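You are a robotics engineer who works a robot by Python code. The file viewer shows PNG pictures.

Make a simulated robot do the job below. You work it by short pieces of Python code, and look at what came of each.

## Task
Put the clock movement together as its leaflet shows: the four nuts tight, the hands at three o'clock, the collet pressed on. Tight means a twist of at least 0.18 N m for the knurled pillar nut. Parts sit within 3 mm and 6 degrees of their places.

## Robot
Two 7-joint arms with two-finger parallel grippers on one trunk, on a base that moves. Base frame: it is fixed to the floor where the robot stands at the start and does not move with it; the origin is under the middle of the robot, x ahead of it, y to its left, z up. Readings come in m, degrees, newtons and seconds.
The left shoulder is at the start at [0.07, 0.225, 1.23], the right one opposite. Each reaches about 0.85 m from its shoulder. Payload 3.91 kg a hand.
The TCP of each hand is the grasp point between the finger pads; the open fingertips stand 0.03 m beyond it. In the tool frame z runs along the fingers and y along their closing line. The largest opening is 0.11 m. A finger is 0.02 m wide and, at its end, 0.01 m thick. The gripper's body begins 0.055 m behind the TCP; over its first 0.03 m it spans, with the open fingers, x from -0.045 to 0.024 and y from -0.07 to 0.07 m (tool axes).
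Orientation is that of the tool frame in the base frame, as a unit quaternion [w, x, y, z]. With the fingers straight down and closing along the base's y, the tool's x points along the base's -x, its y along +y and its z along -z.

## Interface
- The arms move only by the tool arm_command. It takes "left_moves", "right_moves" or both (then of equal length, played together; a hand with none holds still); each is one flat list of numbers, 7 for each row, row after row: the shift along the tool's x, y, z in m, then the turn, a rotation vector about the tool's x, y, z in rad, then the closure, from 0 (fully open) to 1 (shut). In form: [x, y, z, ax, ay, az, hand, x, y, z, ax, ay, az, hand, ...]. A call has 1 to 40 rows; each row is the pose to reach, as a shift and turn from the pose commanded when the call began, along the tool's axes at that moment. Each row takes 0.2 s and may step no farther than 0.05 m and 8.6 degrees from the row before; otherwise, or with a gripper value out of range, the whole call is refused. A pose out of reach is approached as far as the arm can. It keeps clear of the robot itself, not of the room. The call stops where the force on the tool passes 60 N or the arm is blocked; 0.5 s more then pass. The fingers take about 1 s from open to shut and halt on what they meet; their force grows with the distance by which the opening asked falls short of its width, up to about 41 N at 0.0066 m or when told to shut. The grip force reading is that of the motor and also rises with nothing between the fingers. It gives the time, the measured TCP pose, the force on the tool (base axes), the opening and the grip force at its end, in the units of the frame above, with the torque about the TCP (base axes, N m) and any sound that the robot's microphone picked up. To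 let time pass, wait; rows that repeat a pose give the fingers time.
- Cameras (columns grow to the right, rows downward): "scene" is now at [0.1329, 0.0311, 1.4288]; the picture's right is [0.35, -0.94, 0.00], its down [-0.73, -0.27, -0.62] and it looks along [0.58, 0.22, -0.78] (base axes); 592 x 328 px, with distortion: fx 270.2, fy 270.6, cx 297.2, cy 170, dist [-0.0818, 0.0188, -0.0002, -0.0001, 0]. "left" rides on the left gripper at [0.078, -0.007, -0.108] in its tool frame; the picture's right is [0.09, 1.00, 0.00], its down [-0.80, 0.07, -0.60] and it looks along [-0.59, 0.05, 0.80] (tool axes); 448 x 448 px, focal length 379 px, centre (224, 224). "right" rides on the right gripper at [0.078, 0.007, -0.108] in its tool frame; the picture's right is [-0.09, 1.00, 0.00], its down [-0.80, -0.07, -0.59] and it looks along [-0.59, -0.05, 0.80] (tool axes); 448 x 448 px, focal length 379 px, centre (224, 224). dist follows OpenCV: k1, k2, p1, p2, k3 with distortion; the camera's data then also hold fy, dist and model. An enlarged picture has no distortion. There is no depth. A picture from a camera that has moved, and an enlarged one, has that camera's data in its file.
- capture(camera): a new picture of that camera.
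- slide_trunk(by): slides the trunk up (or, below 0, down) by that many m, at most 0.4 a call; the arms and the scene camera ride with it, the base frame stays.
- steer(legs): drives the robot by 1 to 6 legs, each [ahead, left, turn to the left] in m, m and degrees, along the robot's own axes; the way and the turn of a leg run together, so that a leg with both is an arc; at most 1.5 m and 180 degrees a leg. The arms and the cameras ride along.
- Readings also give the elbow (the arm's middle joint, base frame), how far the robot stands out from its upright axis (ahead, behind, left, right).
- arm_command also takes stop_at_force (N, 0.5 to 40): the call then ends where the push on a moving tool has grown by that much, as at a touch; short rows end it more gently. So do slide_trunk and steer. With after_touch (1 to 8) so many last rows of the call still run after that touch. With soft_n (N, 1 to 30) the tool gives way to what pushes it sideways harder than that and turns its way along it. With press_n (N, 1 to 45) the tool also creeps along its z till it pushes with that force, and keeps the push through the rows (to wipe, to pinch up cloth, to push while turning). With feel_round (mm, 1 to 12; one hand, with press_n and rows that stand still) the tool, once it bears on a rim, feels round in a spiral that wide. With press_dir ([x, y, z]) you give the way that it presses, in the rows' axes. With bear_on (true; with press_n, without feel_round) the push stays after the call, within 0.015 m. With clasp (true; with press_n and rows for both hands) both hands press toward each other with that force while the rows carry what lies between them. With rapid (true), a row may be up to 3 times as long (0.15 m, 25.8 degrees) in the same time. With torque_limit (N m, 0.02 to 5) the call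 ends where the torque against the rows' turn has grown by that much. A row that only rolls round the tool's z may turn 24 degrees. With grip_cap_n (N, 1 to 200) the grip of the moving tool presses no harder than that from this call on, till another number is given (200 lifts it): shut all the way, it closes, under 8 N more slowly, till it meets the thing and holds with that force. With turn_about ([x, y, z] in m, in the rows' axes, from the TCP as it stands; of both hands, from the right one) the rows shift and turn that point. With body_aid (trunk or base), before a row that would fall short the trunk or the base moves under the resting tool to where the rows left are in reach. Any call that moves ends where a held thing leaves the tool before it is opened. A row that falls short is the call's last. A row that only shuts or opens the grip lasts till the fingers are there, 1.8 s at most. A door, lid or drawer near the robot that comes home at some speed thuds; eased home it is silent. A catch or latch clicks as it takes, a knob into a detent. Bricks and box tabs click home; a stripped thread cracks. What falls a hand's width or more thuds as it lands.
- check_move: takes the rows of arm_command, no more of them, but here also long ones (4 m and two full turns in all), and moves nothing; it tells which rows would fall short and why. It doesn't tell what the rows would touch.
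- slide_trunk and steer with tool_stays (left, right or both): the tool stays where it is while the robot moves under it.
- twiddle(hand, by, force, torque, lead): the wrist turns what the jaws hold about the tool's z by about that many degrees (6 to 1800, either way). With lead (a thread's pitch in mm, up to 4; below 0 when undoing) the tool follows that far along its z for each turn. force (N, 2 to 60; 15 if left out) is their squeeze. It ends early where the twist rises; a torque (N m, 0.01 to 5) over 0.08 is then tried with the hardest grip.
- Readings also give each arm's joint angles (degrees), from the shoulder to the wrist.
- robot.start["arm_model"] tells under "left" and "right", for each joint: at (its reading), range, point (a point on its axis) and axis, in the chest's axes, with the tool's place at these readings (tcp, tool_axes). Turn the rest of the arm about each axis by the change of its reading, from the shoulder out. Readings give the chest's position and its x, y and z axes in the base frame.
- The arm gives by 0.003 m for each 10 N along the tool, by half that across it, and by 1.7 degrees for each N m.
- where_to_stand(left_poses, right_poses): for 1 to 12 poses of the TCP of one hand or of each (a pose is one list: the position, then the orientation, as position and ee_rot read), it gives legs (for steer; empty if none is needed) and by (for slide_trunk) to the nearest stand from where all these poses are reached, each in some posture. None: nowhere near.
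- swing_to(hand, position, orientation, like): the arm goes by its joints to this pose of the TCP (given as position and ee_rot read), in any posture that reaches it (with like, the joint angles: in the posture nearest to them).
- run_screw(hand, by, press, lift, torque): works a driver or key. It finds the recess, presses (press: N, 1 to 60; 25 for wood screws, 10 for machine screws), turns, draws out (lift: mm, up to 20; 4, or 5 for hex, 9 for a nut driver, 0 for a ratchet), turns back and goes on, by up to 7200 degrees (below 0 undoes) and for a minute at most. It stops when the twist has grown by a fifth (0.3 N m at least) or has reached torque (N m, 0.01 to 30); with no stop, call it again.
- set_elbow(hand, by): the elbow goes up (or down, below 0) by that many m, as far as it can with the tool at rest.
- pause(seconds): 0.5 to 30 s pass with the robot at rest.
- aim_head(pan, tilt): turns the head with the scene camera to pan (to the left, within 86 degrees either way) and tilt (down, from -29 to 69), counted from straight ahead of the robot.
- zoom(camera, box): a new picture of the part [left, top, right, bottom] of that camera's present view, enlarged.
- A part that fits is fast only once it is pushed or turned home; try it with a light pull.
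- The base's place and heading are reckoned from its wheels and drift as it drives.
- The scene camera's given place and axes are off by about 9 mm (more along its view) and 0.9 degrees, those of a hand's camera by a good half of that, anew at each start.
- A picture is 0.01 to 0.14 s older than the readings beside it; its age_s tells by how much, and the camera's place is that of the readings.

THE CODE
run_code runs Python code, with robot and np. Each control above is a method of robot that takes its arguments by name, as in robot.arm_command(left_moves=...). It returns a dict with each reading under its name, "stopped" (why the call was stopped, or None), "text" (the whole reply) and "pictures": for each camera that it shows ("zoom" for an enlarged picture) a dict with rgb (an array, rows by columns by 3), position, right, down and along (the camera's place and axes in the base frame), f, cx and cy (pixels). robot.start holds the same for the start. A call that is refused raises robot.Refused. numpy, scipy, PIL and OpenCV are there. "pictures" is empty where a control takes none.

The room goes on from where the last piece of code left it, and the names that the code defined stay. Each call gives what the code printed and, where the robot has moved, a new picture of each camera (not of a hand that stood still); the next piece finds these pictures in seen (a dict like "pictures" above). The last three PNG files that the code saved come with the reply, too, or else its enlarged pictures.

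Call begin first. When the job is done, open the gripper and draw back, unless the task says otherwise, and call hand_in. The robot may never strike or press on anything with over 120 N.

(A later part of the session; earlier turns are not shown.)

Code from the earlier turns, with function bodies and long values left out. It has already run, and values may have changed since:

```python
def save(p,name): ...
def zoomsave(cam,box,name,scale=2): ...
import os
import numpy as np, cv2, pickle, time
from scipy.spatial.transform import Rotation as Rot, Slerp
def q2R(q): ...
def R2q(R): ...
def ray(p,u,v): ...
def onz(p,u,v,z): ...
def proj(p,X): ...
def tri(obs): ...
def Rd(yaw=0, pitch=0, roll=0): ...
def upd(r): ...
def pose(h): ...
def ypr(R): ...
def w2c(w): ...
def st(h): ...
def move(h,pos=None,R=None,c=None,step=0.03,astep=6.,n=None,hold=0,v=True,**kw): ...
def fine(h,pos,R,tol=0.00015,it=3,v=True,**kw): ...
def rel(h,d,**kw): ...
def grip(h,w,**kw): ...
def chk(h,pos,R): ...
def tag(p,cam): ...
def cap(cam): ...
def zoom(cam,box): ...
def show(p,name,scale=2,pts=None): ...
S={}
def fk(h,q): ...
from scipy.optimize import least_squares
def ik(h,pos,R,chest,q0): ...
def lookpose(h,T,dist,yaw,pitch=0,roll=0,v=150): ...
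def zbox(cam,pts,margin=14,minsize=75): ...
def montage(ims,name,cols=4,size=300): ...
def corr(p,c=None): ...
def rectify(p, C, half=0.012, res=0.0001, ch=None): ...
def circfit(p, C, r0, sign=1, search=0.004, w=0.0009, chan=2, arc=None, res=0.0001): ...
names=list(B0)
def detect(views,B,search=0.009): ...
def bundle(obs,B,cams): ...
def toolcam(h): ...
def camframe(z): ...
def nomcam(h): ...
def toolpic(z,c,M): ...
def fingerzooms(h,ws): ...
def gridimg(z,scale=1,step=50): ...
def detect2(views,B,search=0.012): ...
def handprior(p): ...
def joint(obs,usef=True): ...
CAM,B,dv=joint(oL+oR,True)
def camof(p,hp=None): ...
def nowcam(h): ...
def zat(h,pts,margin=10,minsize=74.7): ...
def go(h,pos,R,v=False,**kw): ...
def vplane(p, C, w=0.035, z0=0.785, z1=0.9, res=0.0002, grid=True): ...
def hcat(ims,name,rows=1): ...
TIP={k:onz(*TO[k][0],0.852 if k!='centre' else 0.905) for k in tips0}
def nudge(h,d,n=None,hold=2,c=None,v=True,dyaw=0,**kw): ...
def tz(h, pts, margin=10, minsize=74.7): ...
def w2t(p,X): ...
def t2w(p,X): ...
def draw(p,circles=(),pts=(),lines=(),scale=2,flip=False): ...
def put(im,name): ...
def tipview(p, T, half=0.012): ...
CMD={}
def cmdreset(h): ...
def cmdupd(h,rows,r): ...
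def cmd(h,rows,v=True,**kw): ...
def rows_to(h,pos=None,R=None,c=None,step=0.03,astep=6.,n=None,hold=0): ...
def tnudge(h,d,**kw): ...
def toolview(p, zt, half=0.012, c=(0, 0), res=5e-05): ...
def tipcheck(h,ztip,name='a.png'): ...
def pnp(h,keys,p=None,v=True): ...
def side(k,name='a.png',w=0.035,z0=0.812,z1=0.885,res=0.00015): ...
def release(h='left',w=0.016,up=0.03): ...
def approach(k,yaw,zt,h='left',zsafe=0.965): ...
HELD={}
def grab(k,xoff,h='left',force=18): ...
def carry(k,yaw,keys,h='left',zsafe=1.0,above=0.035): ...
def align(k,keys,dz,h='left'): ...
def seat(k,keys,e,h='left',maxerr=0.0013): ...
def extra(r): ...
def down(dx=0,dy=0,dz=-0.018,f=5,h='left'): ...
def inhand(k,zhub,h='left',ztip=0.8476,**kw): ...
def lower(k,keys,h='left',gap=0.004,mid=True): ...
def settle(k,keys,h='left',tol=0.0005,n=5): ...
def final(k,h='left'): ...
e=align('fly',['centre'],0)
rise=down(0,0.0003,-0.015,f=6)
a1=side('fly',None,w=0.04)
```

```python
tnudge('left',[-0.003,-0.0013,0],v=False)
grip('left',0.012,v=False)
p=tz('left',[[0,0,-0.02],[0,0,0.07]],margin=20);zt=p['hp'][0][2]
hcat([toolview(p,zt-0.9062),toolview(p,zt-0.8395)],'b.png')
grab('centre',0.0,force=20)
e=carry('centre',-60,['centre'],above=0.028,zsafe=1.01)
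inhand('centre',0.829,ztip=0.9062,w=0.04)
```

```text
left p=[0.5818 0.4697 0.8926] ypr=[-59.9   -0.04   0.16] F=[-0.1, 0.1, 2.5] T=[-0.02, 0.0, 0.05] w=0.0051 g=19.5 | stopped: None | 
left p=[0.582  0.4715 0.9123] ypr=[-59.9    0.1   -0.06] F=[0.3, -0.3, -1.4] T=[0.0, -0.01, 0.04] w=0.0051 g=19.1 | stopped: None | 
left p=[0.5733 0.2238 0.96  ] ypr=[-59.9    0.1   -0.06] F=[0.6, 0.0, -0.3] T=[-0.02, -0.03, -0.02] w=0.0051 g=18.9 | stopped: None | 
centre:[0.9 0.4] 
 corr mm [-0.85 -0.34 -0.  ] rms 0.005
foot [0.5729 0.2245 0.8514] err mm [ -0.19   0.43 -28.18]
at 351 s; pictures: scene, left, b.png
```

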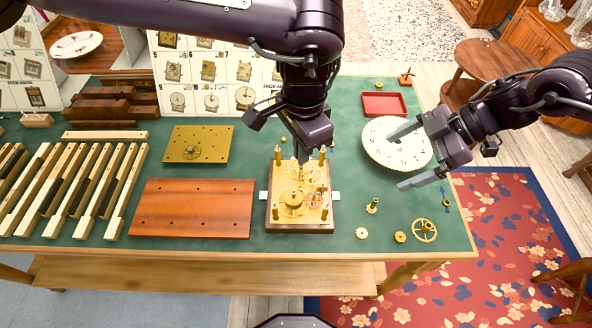

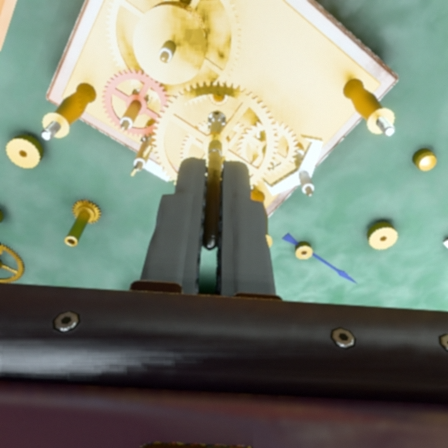

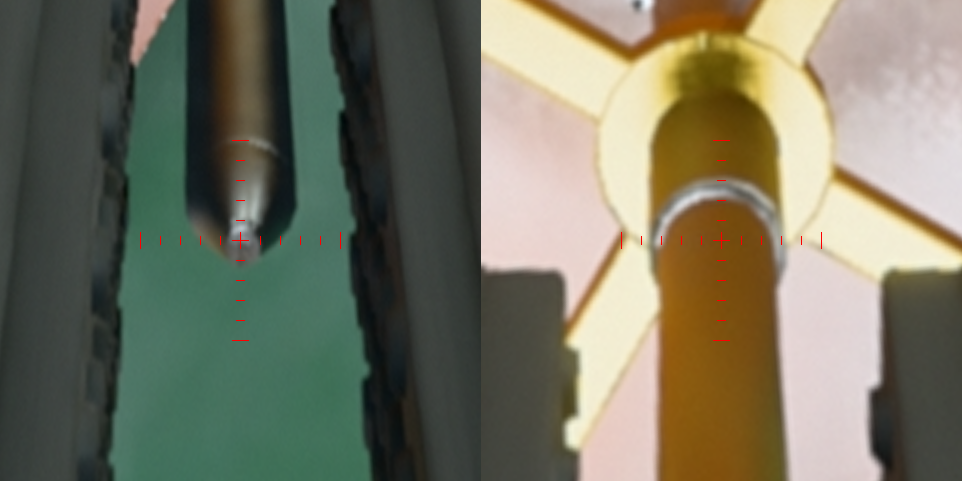

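View /workdir/runs/start0/a.png

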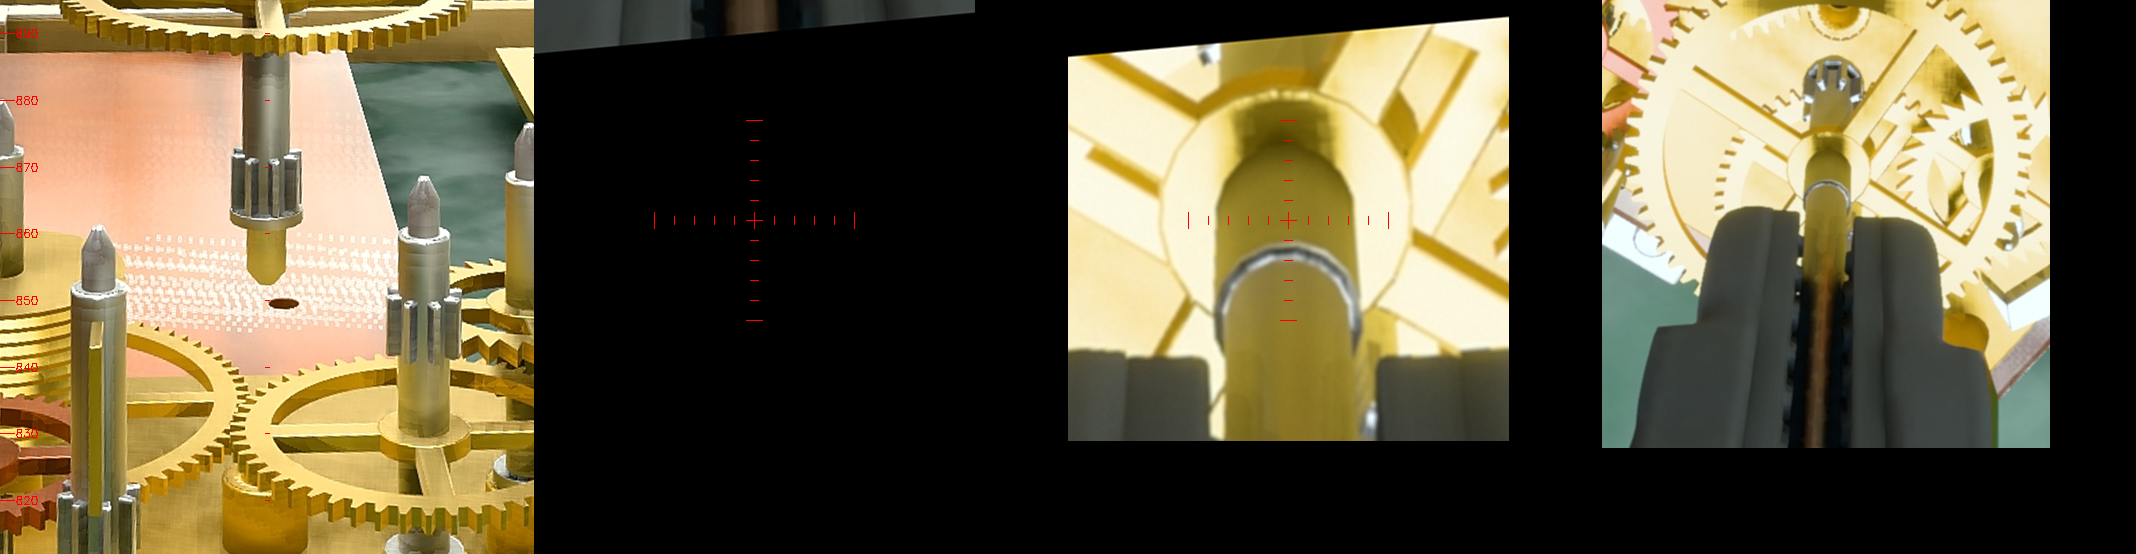

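```python
HELD['foot'][:2]=[0.0001,-0.0002]
e=align('centre',['centre'],0)
nudge('left',[e[0],e[1],-0.010],n=5,stop_at_force=3,v=False)
e=align('centre',['centre'],0)
nudge('left',[e[0]*.8,e[1]*.8,e[2]+0.002],n=12,stop_at_force=3)
final('centre')
```

```text
centre:[0.8 0.3] 
 corr mm [-0.74 -0.33  0.  ] rms 0.004
foot [0.5728 0.2245 0.8514] err mm [ -0.08   0.43 -28.19]
centre:[-0.3 -0.3]! 
 corr mm [0. 0. 0.] rms None
foot [0.5714 0.2249 0.8407] err mm [  1.23  -0.02 -17.48]
left p=[0.5727 0.227  0.9342] ypr=[-59.9    0.1   -0.06] F=[0.4, 0.4, -0.1] T=[0.04, -0.05, 0.01] w=0.0051 g=18.0 | stopped: None | 
prior foot err mm [ 0.4  -1.88 -2.28]
at 355 s; pictures: scene, left, a.png
```

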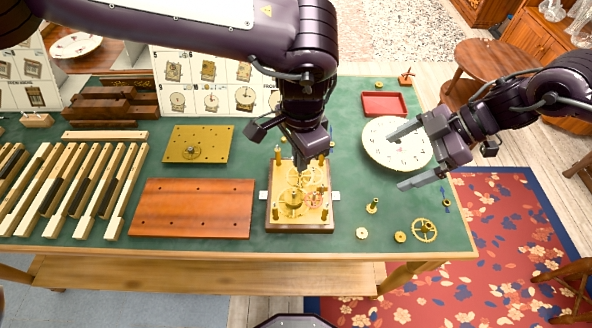

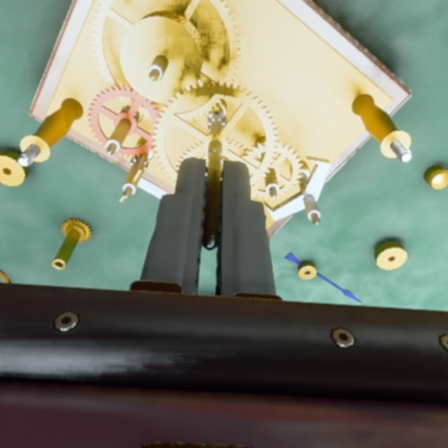

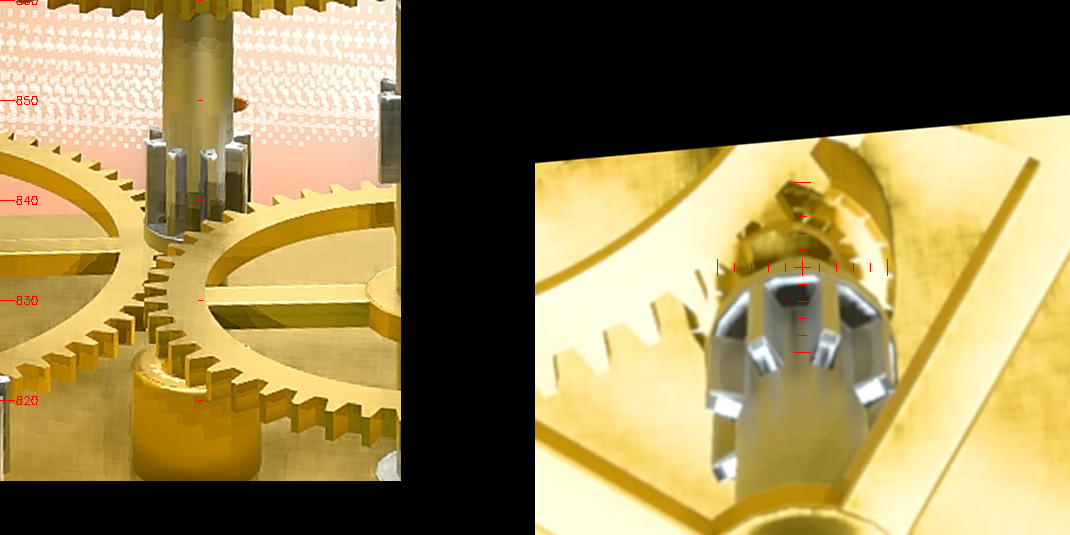

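```python
nudge('left',[0,-0.0017,-0.0005],stop_at_force=3)
final('centre')
```

```text
left p=[0.5735 0.2252 0.9343] ypr=[-59.9   0.    0. ] F=[0.3, 0.5, -0.8] T=[0.01, -0.06, 0.0] w=0.0051 g=18.1 | stopped: None | 
prior foot err mm [-0.36  0.41 -2.03]
at 356 s; pictures: scene, a.png
```

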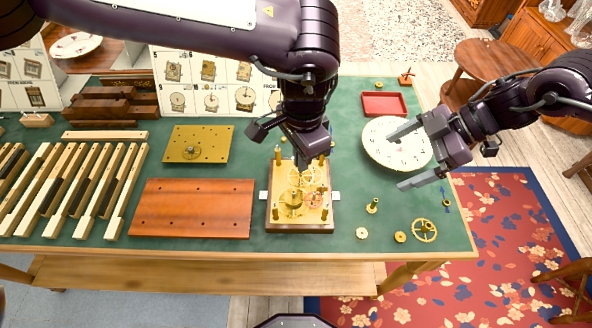

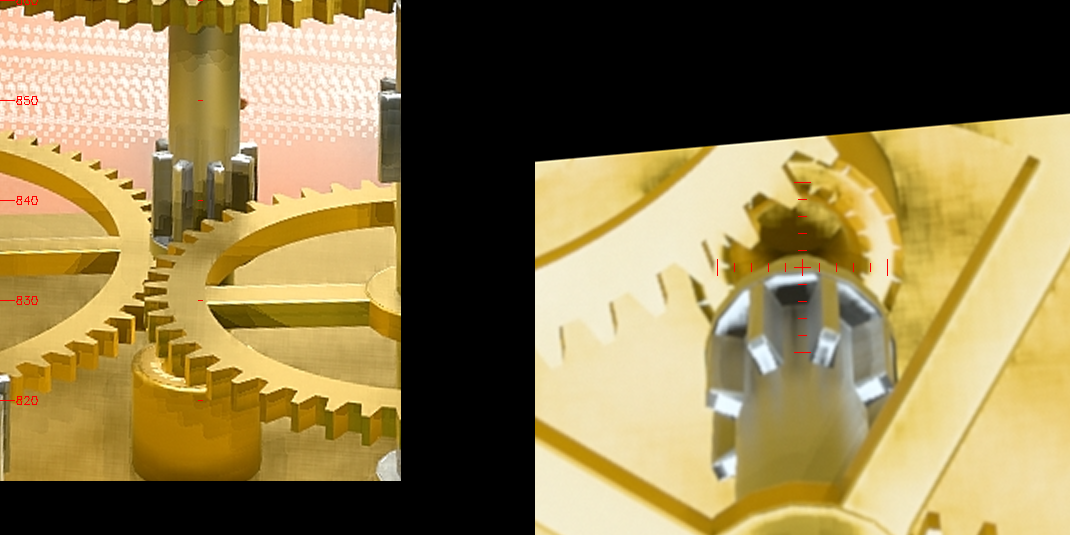

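```python
nudge('left',[-0.0007,0.0002,-0.001],stop_at_force=3,v=False)
rise=down(0,0,-0.015,f=6)
a1=side('centre',None,w=0.05,z1=0.90);put(a1,'a.png')
```

```text
left p=[0.573  0.2244 0.9219] ypr=[-59.9    0.21   0.14] F=[0.2, 2.0, 1.4] T=[0.14, 0.01, -0.02] w=0.0051 g=19.2 | stopped: stopped in row 15 (left hand): the force on the tool changed by as much as was asked; the commanded pose now lies on the row's line, as far along as the tool got | 
left p=[0.573  0.2244 0.9219] ypr=[-59.9    0.21   0.14] F=[0.4, 1.3, 1.7] T=[0.11, -0.01, 0.0] w=0.0051 g=19.0 rise 0.0304
at 361 s; pictures: scene, left, a.png
```

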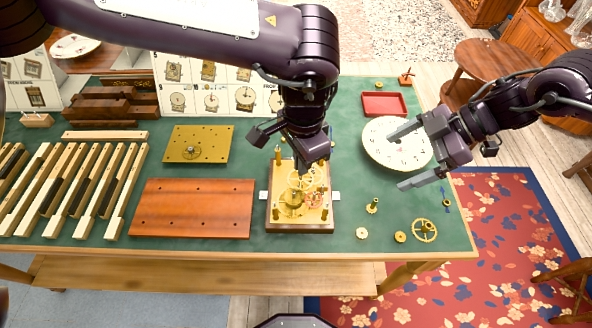

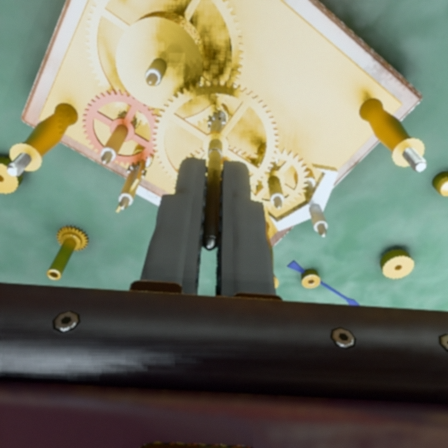

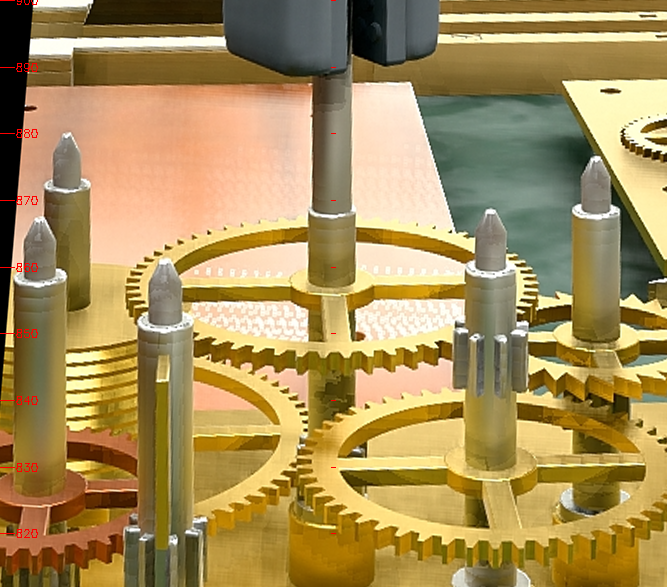

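```python
release(w=0.018,up=0.07)
side('centre',w=0.09,z0=0.81,z1=0.945,res=0.0002)
move('left',[0.60,0.40,1.0],Rd(-60),c=0,v=False)
PV=[]
PC=np.array([0.735,0.50,0.80])
for yaw,pi,d in ((-20,0,0.30),(-60,0,0.30),(-100,0,0.30)):
    p_,R_=lookpose('left',PC,d,yaw,pi)
    if go('left',p_,R_,v=True) is None: continue
    PV.append(zat('left',[PC+[a,b,0] for a in (-0.065,0.065) for b in (-0.085,0.085)],margin=5))
    PV.append(zat('left',[[0.70,0.51,0.80],[0.70,0.51,0.83]],margin=20))
hcat([np.asarray(p['rgb']) for p in PV[::2]+PV[1::2]],'b.png',rows=2)
```

```text
left p=[0.6859 0.5134 0.9616] ypr=[-19.92  -0.02  -0.11] F=[-0.4, -0.4, 0.3] T=[-0.01, 0.01, 0.0] w=0.1098 g=0.0 | stopped: None | 
left p=[0.7095 0.541  0.9643] ypr=[-60.26  -0.27  -0.24] F=[0.2, -0.8, -0.7] T=[0.02, -0.02, -0.02] w=0.1098 g=0.0 | stopped: None | 
left p=[0.7406 0.5495 0.9629] ypr=[-100.14    0.07   -0.09] F=[0.6, 0.1, 0.7] T=[0.0, 0.0, 0.03] w=0.1098 g=0.1 | stopped: None |
at 375 s; pictures: scene, left, a.png, b.png
```

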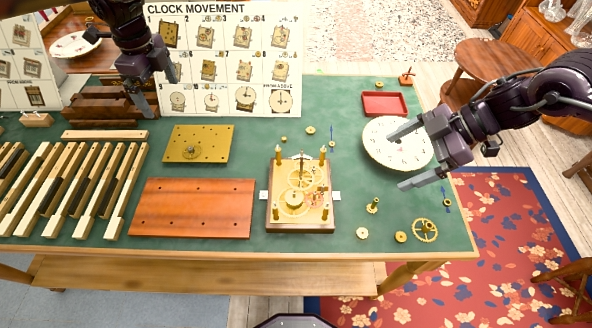

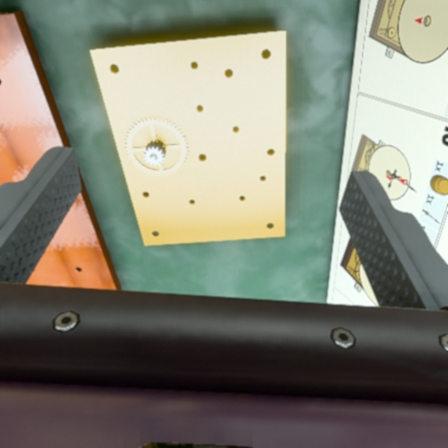

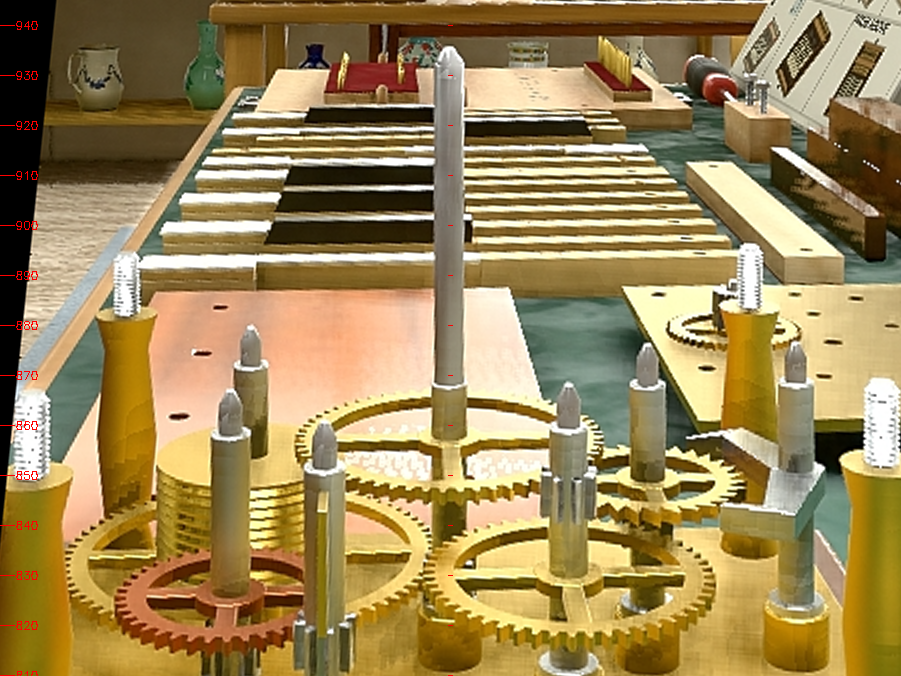

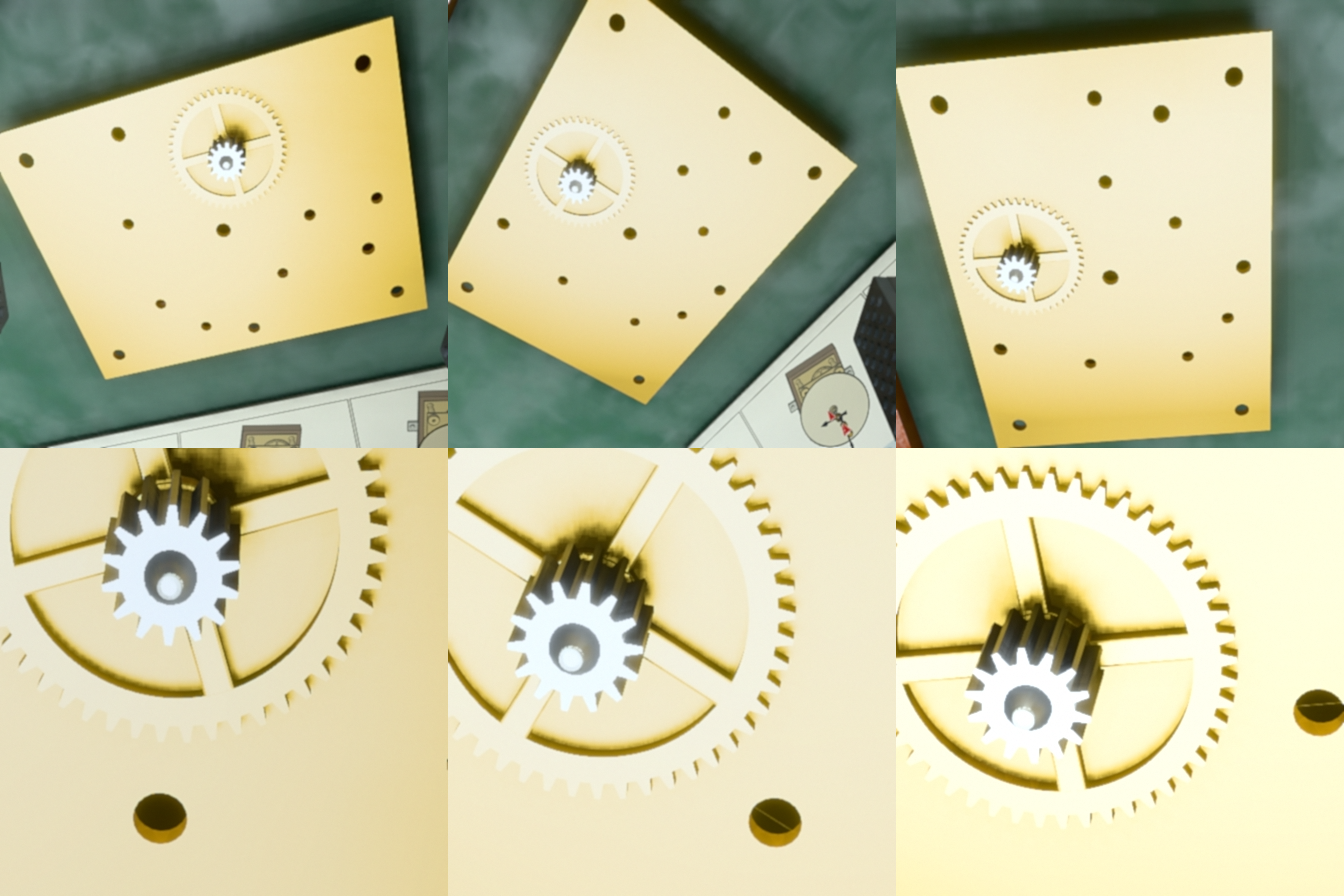

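```python
X,e_=tri([(PV[0],223,230),(PV[2],630-448,233),(PV[4],1110-896,277)]);print('centre hole',X,e_)
X2,e_=tri([(PV[1],170,586-448),(PV[3],571-448,657-448),(PV[5],1023-896,718-448)]);print('post tip',X2,e_)
X3,e_=tri([(PV[1],171,575-448),(PV[3],575-448,647-448),(PV[5],1028-896,706-448)]);print('pinion top',X3,e_)
print('corner',tri([(PV[0],427,307),(PV[2],857-448,165),(PV[4],1272-896,31)]))
print('corner',tri([(PV[0],106,379),(PV[2],646-448,404),(PV[4],1270-896,430)]))
im=rectify(PV[4],X,half=0.095,res=0.0002)
o=zat('right',[[0.66,0.42,0.78],[0.81,0.42,0.83]],margin=3)
s=cap('scene');u,v=proj(s,[0.67,0.5,0.79]);z=zoom('scene',[u-49,v-27,u+49,v+27])
put(im,'a.png');hcat([np.asarray(o['rgb'])[::-1,::-1],np.asarray(z['rgb'])],'b.png')
```

```text
centre hole [0.7226 0.4949 0.7984] [0.18, 0.34, 0.19]
post tip [0.6886 0.5069 0.8185] [0.13, 0.24, 0.14]
pinion top [0.6886 0.5068 0.815 ] [0.22, 0.27, 0.17]
corner (array([0.7876, 0.5804, 0.7979]), [0.48, 0.67, 0.37])
corner (array([0.788 , 0.4105, 0.7992]), [0.25, 0.35, 0.17])
at 375 s; pictures: a.png, b.png
```

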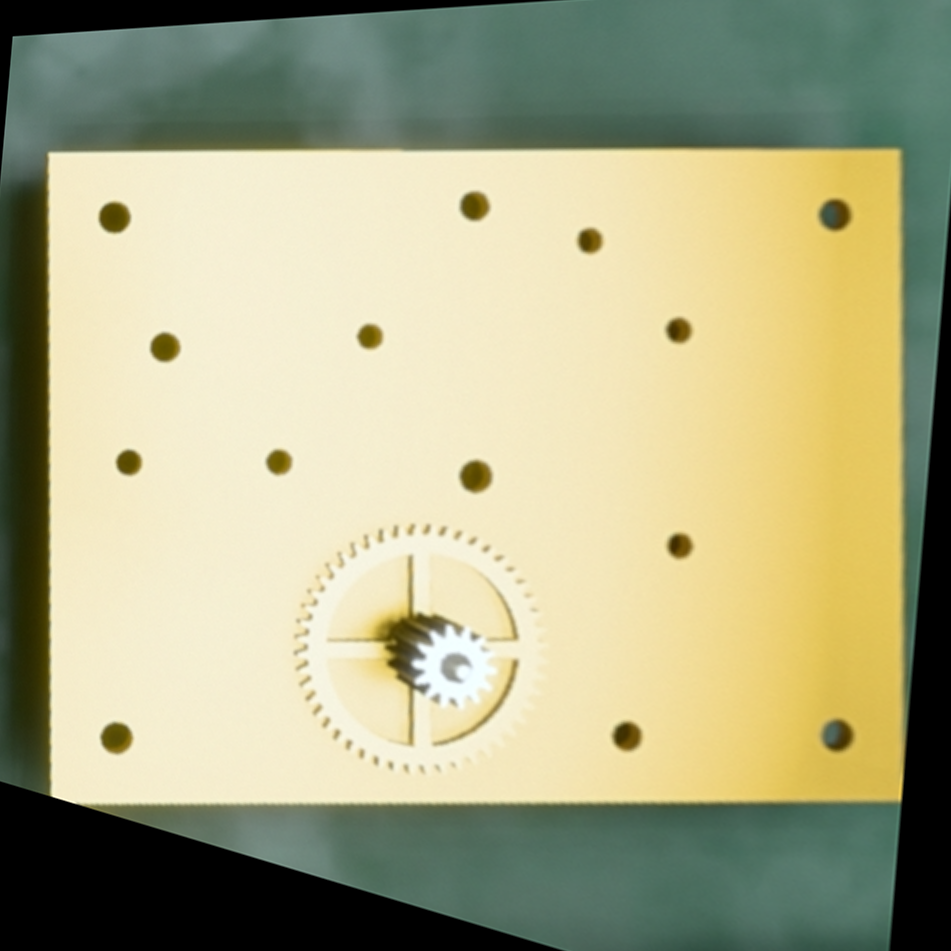

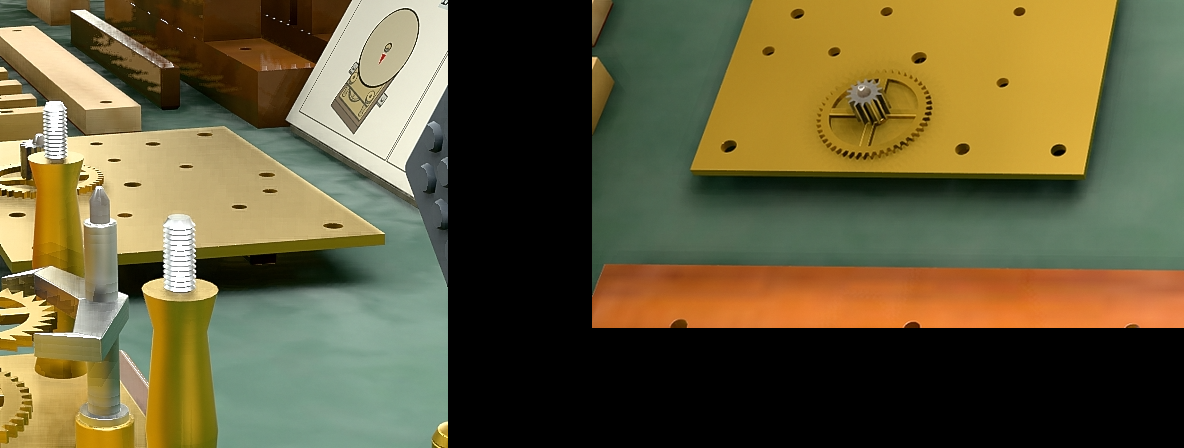

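```python
PZ=0.7984
hp={'FR':(114,217,3.2),'FL':(116,737,3.2),'NR':(835,214,3.2),'NL':(837,735,3.2),'centre':(475,475,3.3),'anchor':(128,462,2.5),'esc':(279,462,2.5),'third':(370,336,2.5),'fly':(590,240,2.5),'red':(679,330,2.5),'barrel':(679,545,2.5),'d1':(474,205,3.0),'d2':(165,347,3.0),'d3':(627,736,3.0)}
H0={k:np.array([X[0]-(v-475)*0.0002,X[1]-(u-475)*0.0002,PZ]) for k,(u,v,r) in hp.items()}
def rigid2(A,Bm):
    A=np.array(A)[:,:2];Bm=np.array(Bm)[:,:2];a=A.mean(0);b=Bm.mean(0);H=(A-a).T@(Bm-b)
    th=np.arctan2(H[0,1]-H[1,0],H[0,0]+H[1,1]);R=np.array([[np.cos(th),-np.sin(th)],[np.sin(th),np.cos(th)]])
    t=b-R@a;return th,R,t,(A@R.T+t-Bm)
sets=[]
for p in PV[::2]:
    d={}
    for k in hp:
        uv=proj(p,H0[k])
        if uv.min()<8 or uv.max()>440: continue
        Xh,r,e_=circfit(p,H0[k],hp[k][2]/1000,search=0.0015,chan=0,w=0.0007);d[k]=(Xh,r)
    sets.append(d)
    print(' '.join(f"{k}:{d[k][1]*2000:.1f}" for k in d))
    ks=list(d);th,R,t,res=rigid2([H0[k] for k in ks],[d[k][0] for k in ks]);print(np.degrees(th),(np.mean([d[k][0]-H0[k] for k in ks],0)*1000),res.std()*1000)
H1={k:np.mean([d[k][0] for d in sets if k in d],0) for k in hp}
th,R,t,res=rigid2([H1[k] for k in names],[B[k] for k in names]);print('rot',np.degrees(th),(res*1000).round(2))
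HT={k:R@H1[k][:2]+t for k in hp}
for k in hp: print(k,H1[k],HT[k],((HT[k]-HT['centre'])*1000).round(1))
PINT=R@X3[:2]+t;print('pinion target',PINT,PINT-HT['centre']);PLROT=np.degrees(th)
```

```text
FR:6.1 FL:6.1 NR:5.9 NL:6.1 centre:6.3 anchor:4.9 esc:4.8 third:4.8 fly:4.8 red:4.7 barrel:4.8 d1:5.6 d2:5.6 d3:5.7
0.04891828326312613 [ 0.0359 -0.0611  0.    ] 0.08499409616783213
FR:6.1 FL:6.1 NR:6.1 NL:6.0 centre:6.2 anchor:4.8 esc:4.8 third:4.9 fly:4.7 red:4.8 barrel:4.7 d1:5.6 d2:5.6 d3:5.6
-0.05219249660821178 [0.3483 0.05   0.    ] 0.12357760045713179
FR:6.2 FL:6.2 NR:6.2 NL:6.2 centre:6.4 anchor:5.0 esc:5.0 third:4.9 fly:4.8 red:4.9 barrel:4.8 d1:5.8 d2:5.8 d3:5.5
0.01690143464819577 [-0.0509 -0.0356  0.    ] 0.07284092306759818
rot -90.02157438004399 [[-0.15  0.06]
 [ 0.    0.01]
 [-0.08 -0.06]
 [-0.09 -0.03]
 [ 0.06 -0.  ]
 [ 0.08  0.01]
 [ 0.18  0.02]]
FR [0.7744 0.5671 0.7984] [0.645 0.173] [ 72.3 -51.9]
FL [0.6702 0.5667 0.7984] [0.6447 0.2773] [72.  52.3]
NR [0.7749 0.4228 0.7984] [0.5007 0.1726] [-72.  -52.3]
NL [0.6708 0.4224 0.7984] [0.5003 0.2768] [-72.4  51.8]
centre [0.7226 0.4948 0.7984] [0.5727 0.2249] [0. 0.]
anchor [0.7253 0.5642 0.7984] [0.6422 0.2221] [69.5 -2.8]
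esc [0.7254 0.5341 0.7984] [0.6121 0.222 ] [39.4 -2.9]
third [0.7505 0.5159 0.7984] [0.5938 0.197 ] [ 21.1 -28. ]
fly [0.7697 0.4718 0.7984] [0.5498 0.1778] [-22.9 -47.2]
red [0.7518 0.4541 0.7984] [0.532  0.1957] [-40.7 -29.2]
barrel [0.7087 0.4539 0.7984] [0.5318 0.2388] [-40.9  13.9]
d1 [0.7767 0.495  0.7984] [0.5729 0.1708] [  0.2 -54.1]
d2 [0.7484 0.557  0.7984] [0.6349 0.199 ] [ 62.2 -25.9]
d3 [0.6706 0.4644 0.7984] [0.5424 0.2769] [-30.3  52. ]
pinion target [0.5848 0.2589] [0.0121 0.0339]
at 375 s; pictures: none, as the robot has not moved
```

```python
PY=-109.5
go('left',[*X3[:2],0.90],Rd(PY),c=w2c(0.034))
go('left',[*X3[:2],0.845],Rd(PY),step=0.012,v=True)
p=tz('left',[[0,0,0.02],[0,0,0.05]],margin=30)
hcat([np.asarray(p['rgb']),toolview(p,p['hp'][0][2]-0.815)],'a.png')
```

```text
left p=[0.6879 0.5062 0.8442] ypr=[-109.38   -0.26    0.37] F=[0.3, 0.2, 0.6] T=[0.01, -0.02, 0.01] w=0.0388 g=0.0 | stopped: None |
at 380 s; pictures: scene, left, a.png
```

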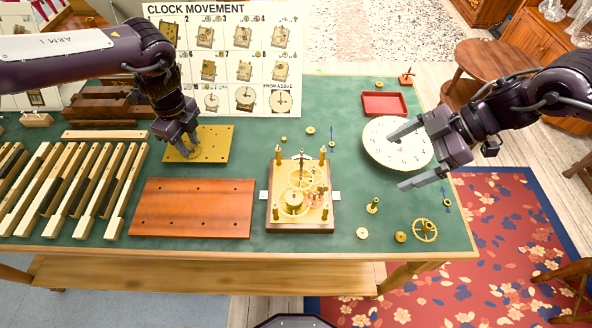

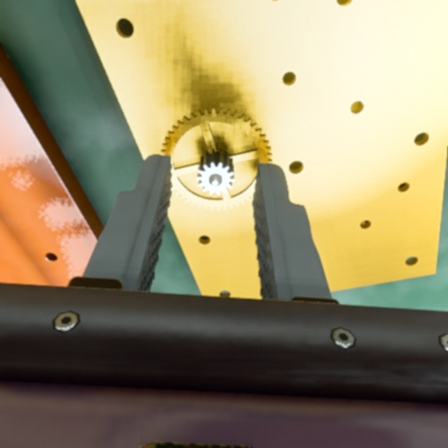

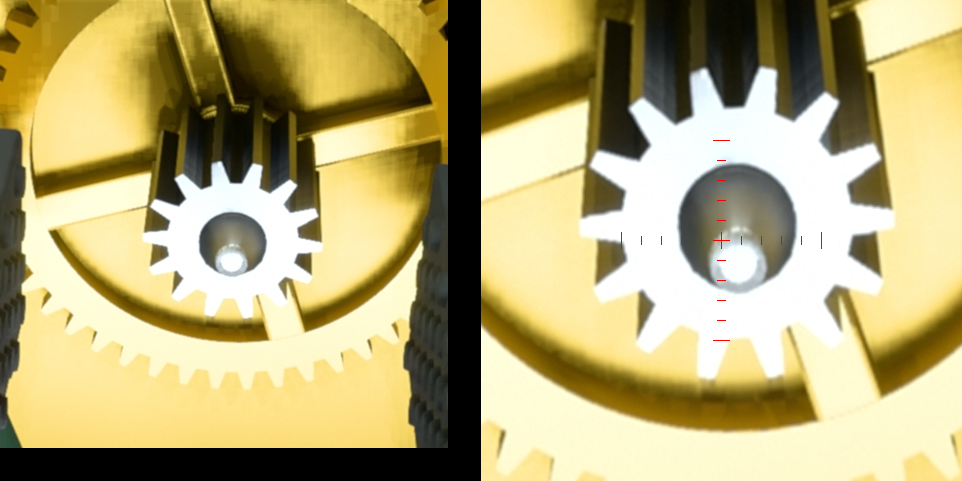

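```python
tnudge('left',[0.0009,0.0007,0.005],c=w2c(0.026),v=False)
nudge('left',[0,0,-0.011],n=11,stop_at_force=3)
nudge('left',[0,0,0.001])
grip('left',0.019,v=False)
p=tz('left',[[0,0,0.02],[0,0,0.05]],margin=30)
cmd('left',[0,0,0,0,0,0,1.0],grip_cap_n=200); upd(robot.pause(seconds=0.8));print(st('left'))
p2=tz('left',[[0,0,0.02],[0,0,0.05]],margin=30)
hcat([toolview(p,p['hp'][0][2]-0.815),toolview(p2,p2['hp'][0][2]-0.815)],'a.png')
```

```text
left p=[0.6896 0.5082 0.8325] ypr=[-109.47    0.03    0.16] F=[-0.6, -0.6, 0.8] T=[-0.01, 0.02, 0.03] w=0.0257 g=0.1 | stopped: stopped in row 10 (left hand): the force on the tool changed by as much as was asked; the commanded pose now lies on the row's line, as far along as the tool got | 
left p=[0.6896 0.5081 0.8326] ypr=[-109.47   -0.07    0.09] F=[0.3, 0.2, -0.8] T=[0.06, 0.01, -0.02] w=0.0257 g=0.0 | stopped: None | 
left p=[0.6891 0.5067 0.8334] ypr=[-109.47   -0.16    0.03] F=[-1.3, -1.2, 0.4] T=[0.03, 0.06, 0.0] w=0.0117 g=41.3 | stopped: None | 
left p=[0.6891 0.5067 0.8334] ypr=[-109.47   -0.16    0.03] F=[-1.5, -0.2, 0.4] T=[0.04, 0.04, 0.04] w=0.0117 g=41.0
at 387 s; pictures: scene, left, a.png
```

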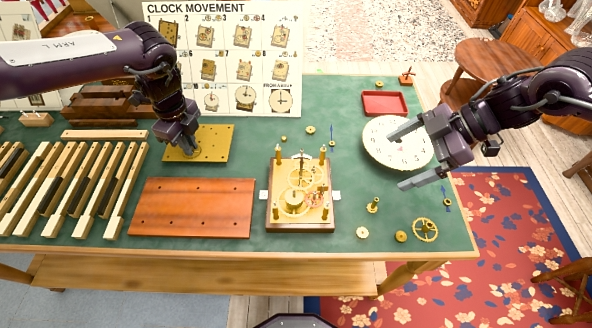

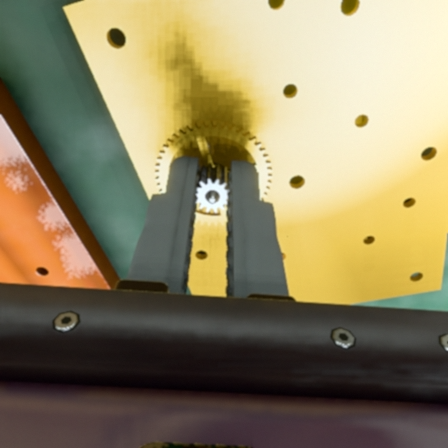

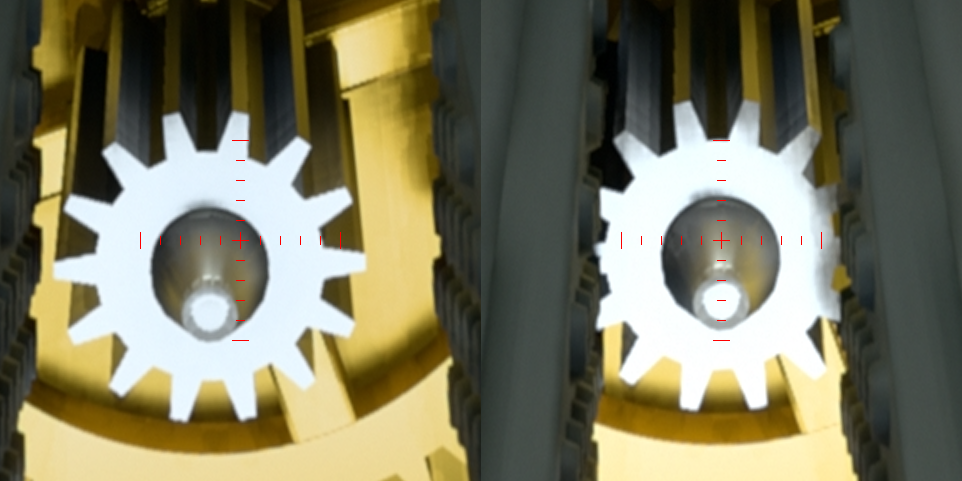

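```python
# plate model in its final (assembled) axes, origin at centre hole, top face z=0
PM={k:np.r_[HT[k]-HT['centre'],0.] for k in hp}
PLH={}
def plate_pose(h='left',keys=('FR','FL','anchor','esc','third','fly','red','centre','d1','d2','d3','NR'),v=True,search=0.003):
    # pose of the plate in the tool frame
    p=camof(zoom(h,[90,0,448,358])) if 'box' not in PLH else camof(zoom(h,PLH['box']))
    t0,Rp=PLH['t'],PLH['R']
    for it in range(2):
        tw=t2w(p,t0);Rw=p['hp'][1]@Rp
        # camera expressed in the plate frame
        q=dict(p);q['position']=(p['position']-tw)@Rw
        for a in('right','down','along'): q[a]=p[a]@Rw
        obs=[];row=[]
        for k in keys:
            uv=proj(q,PM[k])
            if uv.min()<9 or uv.max()>439: continue
            Xh,r,e_=circfit(q,PM[k],hp[k][2]/1000-0.0001,search=search if it==0 else 0.0008,chan=0,w=0.0007)
            ok=abs(r-hp[k][2]/1000+0.0001)<0.0003 and e_<0.0001
            row.append(k+('' if ok else '!'))
            if ok: obs.append((k,proj(q,Xh)))
        def f(d):
            Rr=Rot.from_rotvec(d[3:]).as_matrix()@Rp;r=[]
            for k,uv in obs: r+=list((proj(p,t2w(p,t0+d[:3]+Rr@PM[k]))-uv)/0.3)
            # the pinion stays near the fingers
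            r+=list((t0+d[:3]+Rr@PLH['pin']-PLH['pint'])/0.001)
            return r
        s=least_squares(f,np.zeros(6),loss='soft_l1',x_scale=0.001)
        t0=t0+s.x[:3];Rp=Rot.from_rotvec(s.x[3:]).as_matrix()@Rp
    PLH['t'],PLH['R']=t0,Rp
    tw=t2w(p,t0);Rw=p['hp'][1]@Rp
    if v: print(' '.join(row),'rms px',round(float(np.std(s.fun[:-3])*0.3),2),'\n in hand',t0,'world',tw,'ypr',Rot.from_matrix(Rw).as_euler('ZYX',degrees=True).round(2))
    return p,tw,Rw
p=camof(cap('left'))
PLH['t']=w2t(p,H1['centre']);PLH['R']=p['hp'][1].T@Rot.from_euler('z',-PLROT,degrees=True).as_matrix()
PLH['pin']=np.r_[PINT-HT['centre'],0.010];PLH['pint']=PLH['t']+PLH['R']@PLH['pin'];PLH['pint'][1]=0
plate_pose()
nudge('left',[0,0,0.012],n=12,stop_at_force=15)
upd(robot.pause(seconds=1));print(st('left'))
plate_pose()
upd(robot.pause(seconds=3));plate_pose();
```

```text
FL esc third fly red centre d1 d3 NR rms px 0.1 
 in hand [-0.0003  0.0359  0.0349] world [0.7225 0.4948 0.7989] ypr [89.94 -0.14 -0.03]
left p=[0.6905 0.5069 0.8462] ypr=[-109.63    0.16   -0.03] F=[0.7, -0.7, -6.7] T=[0.07, 0.22, 0.03] w=0.0118 g=40.5 | stopped: None | 
left p=[0.6904 0.507  0.846 ] ypr=[-109.63    0.16   -0.03] F=[0.0, -0.6, -7.5] T=[0.08, 0.23, -0.02] w=0.0118 g=41.5
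FL esc third fly red centre d1 d2 d3 NR rms px 0.09 
 in hand [-0.001   0.0358  0.0354] world [0.7238 0.4946 0.8106] ypr [88.98 -0.41  0.31]
FL esc third fly red centre d1 d2 d3 NR rms px 0.08 
 in hand [-0.001   0.0358  0.0354] world [0.7238 0.4946 0.8107] ypr [88.95 -0.41  0.36]
at 394 s; pictures: scene, left, 662_zoom.png, 665_zoom.png, 667_zoom.png
```

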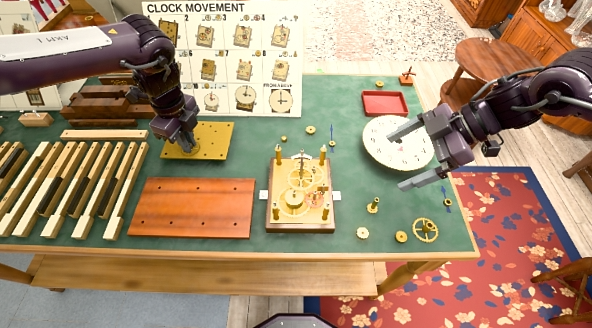

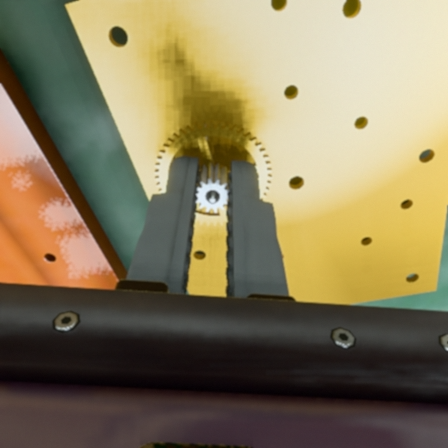

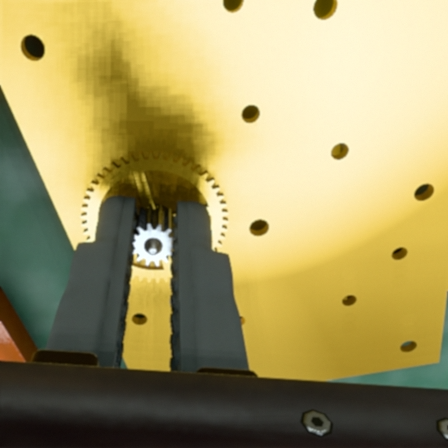

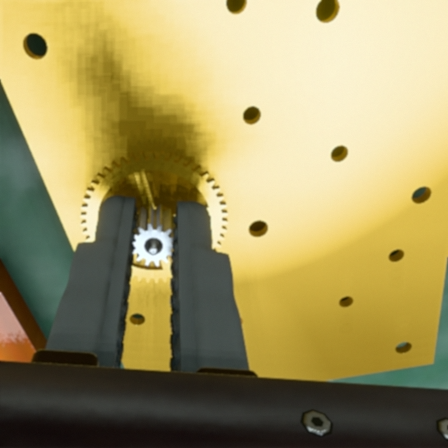

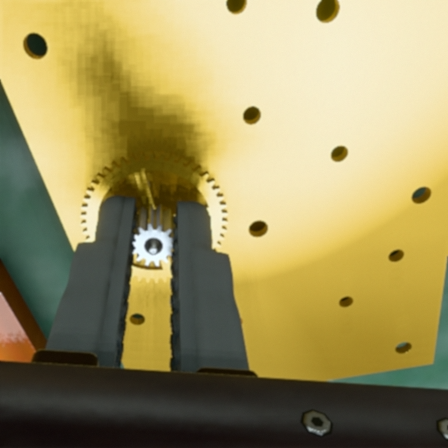

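```python
def plate_goal(z,c=None):
    # hand pose that puts the plate level, in its final heading, centre hole over c at top-face height z
    c=B['centre'][:2] if c is None else c
    Rh=PLH['R'].T; return np.array([c[0],c[1],z])-Rh@PLH['t'],Rot.from_matrix(Rh)
PLH['box']=[90,0,448,358]
T,Rg=plate_goal(0.96);print(T,ypr(Rg))
p0=CMD['left'][0]
go('left',[p0[0]-0.01,p0[1],0.90],Rd(PY),step=0.008)
go('left',[0.62,0.46,T[2]],Rd(PY),step=0.012,v=True)
go('left',[0.60,0.42,T[2]],Rg,step=0.012,astep=3,v=True)
plate_pose(v=True,search=0.004);
T,Rg=plate_goal(0.96);print(T,ypr(Rg))
chk('left',T,Rg);chk('left',plate_goal(0.872)[0],Rg);
```

```text
[0.5852 0.2589 0.9949] [161.5671  -0.1842   0.6855]
left p=[0.6217 0.461  0.9954] ypr=[-109.63    0.16   -0.03] F=[-0.1, 1.4, -7.9] T=[0.08, 0.23, -0.02] w=0.0118 g=40.9 | stopped: None | 
left p=[0.6    0.4192 0.9956] ypr=[161.81  -0.21   0.85] F=[-0.5, 0.5, -6.3] T=[0.27, -0.06, -0.02] w=0.0118 g=41.4 | stopped: None | 
FL esc third fly red centre d1 d2 d3! NR rms px 0.11 
 in hand [-0.0017  0.0358  0.0355] world [0.5867 0.3866 0.961 ] ypr [-0.72  0.7   0.09]
[0.585  0.2591 0.9951] [162.4543   0.4107   0.7394]
every row is in reach
every row is in reach
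at 407 s; pictures: scene, left, 678_zoom.png
```

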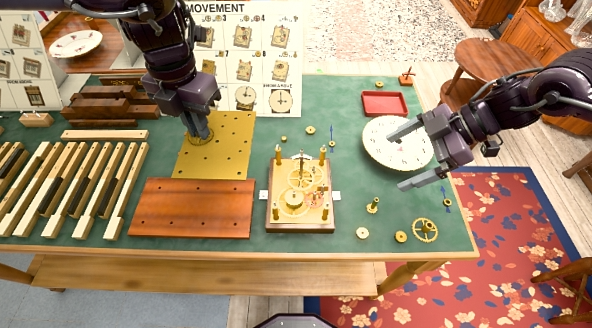

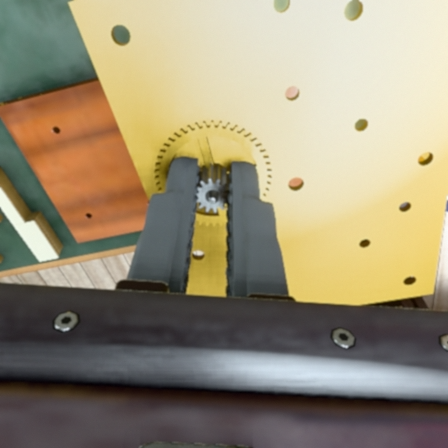

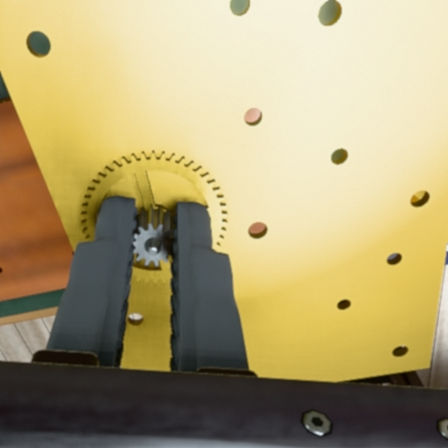

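```python
for pi,z,y in ((-52,0.865,-0.01),(-48,0.86,-0.01),(-55,0.875,-0.01)):
    chk('right',[0.575,y,z],Rd(90,pi))
go('right',[0.575,-0.01,0.90],Rd(90,-52),v=True,step=0.015)
go('right',[0.575,-0.01,0.866],Rd(90,-52),v=True,step=0.008,stop_at_force=6)
print(nowcam('right')['position'],S['right_elbow'])
T,Rg=plate_goal(0.96)
go('left',T,Rg,step=0.01,v=True)
```

```text
every row is in reach
every row is in reach
every row is in reach
right p=[ 0.5737 -0.008   0.8992] ypr=[ 90.   -52.01  -0.18] F=[-0.2, 0.3, 0.2] T=[0.03, 0.0, 0.01] w=0.1096 g=0.1 | stopped: None | 
right p=[ 0.5746 -0.0093  0.8659] ypr=[ 89.88 -52.55  -0.12] F=[0.0, -0.2, -0.1] T=[0.02, -0.01, 0.0] w=0.1096 g=0.1 | stopped: None | 
[ 0.5606 -0.1421  0.8708] [0.2945, -0.2835, 1.1595]
left p=[0.5835 0.2601 0.9958] ypr=[162.17   0.26   0.89] F=[-0.4, 0.9, -7.9] T=[0.24, -0.1, -0.01] w=0.0118 g=40.4 | stopped: None |
at 416 s; pictures: scene, right, left
```

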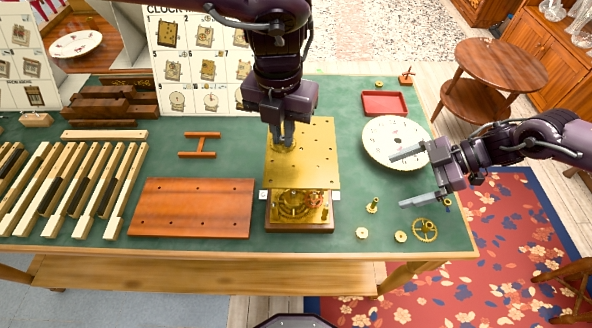

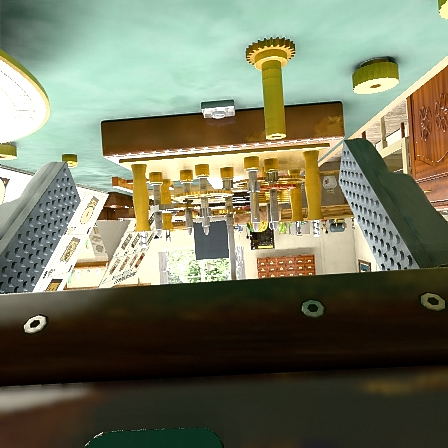

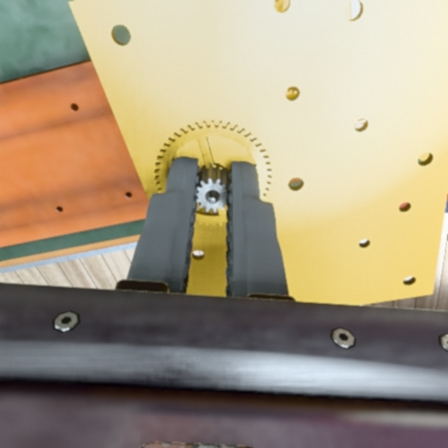

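```python
go('right',[0.575,-0.01,0.925],Rd(90,-52),step=0.015)
p,tw,Rw=plate_pose()
T,Rg=plate_goal(0.9415)
move('left',T,Rg,step=0.003,hold=2,stop_at_force=3)
p,tw,Rw=plate_pose()
def holeview(k,half=0.008):
    Xt=PLH['t']+PLH['R']@PM[k]; z=tz('left',[Xt]); return tipview(z,t2w(z,Xt),half)
def lowside(z0,z1,w=0.095,res=0.00015,y=0.2249):
    return side([0.5727,y,0],None,w=w,z0=z0,z1=z1,res=res)
put(holeview('centre'),'a.png');put(lowside(0.86,0.96),'b.png')
```

```text
FL esc third fly red centre d1 d2 d3! NR! rms px 0.09 
 in hand [-0.0017  0.0358  0.0356] world [0.5714 0.2266 0.9607] ypr [-0.41  0.3  -0.04]
left p=[0.5841 0.2568 0.9778] ypr=[162.62   0.4    1.1 ] F=[0.2, 0.3, -7.3] T=[0.2, -0.07, -0.01] w=0.0118 g=40.9 | stopped: None | 
FL esc third fly red centre d1 d2 d3! NR! rms px 0.12 
 in hand [-0.0018  0.0358  0.0357] world [0.572  0.2241 0.9424] ypr [ 0.09 -0.13 -0.55]
at 420 s; pictures: scene, right, left, a.png, b.png
```

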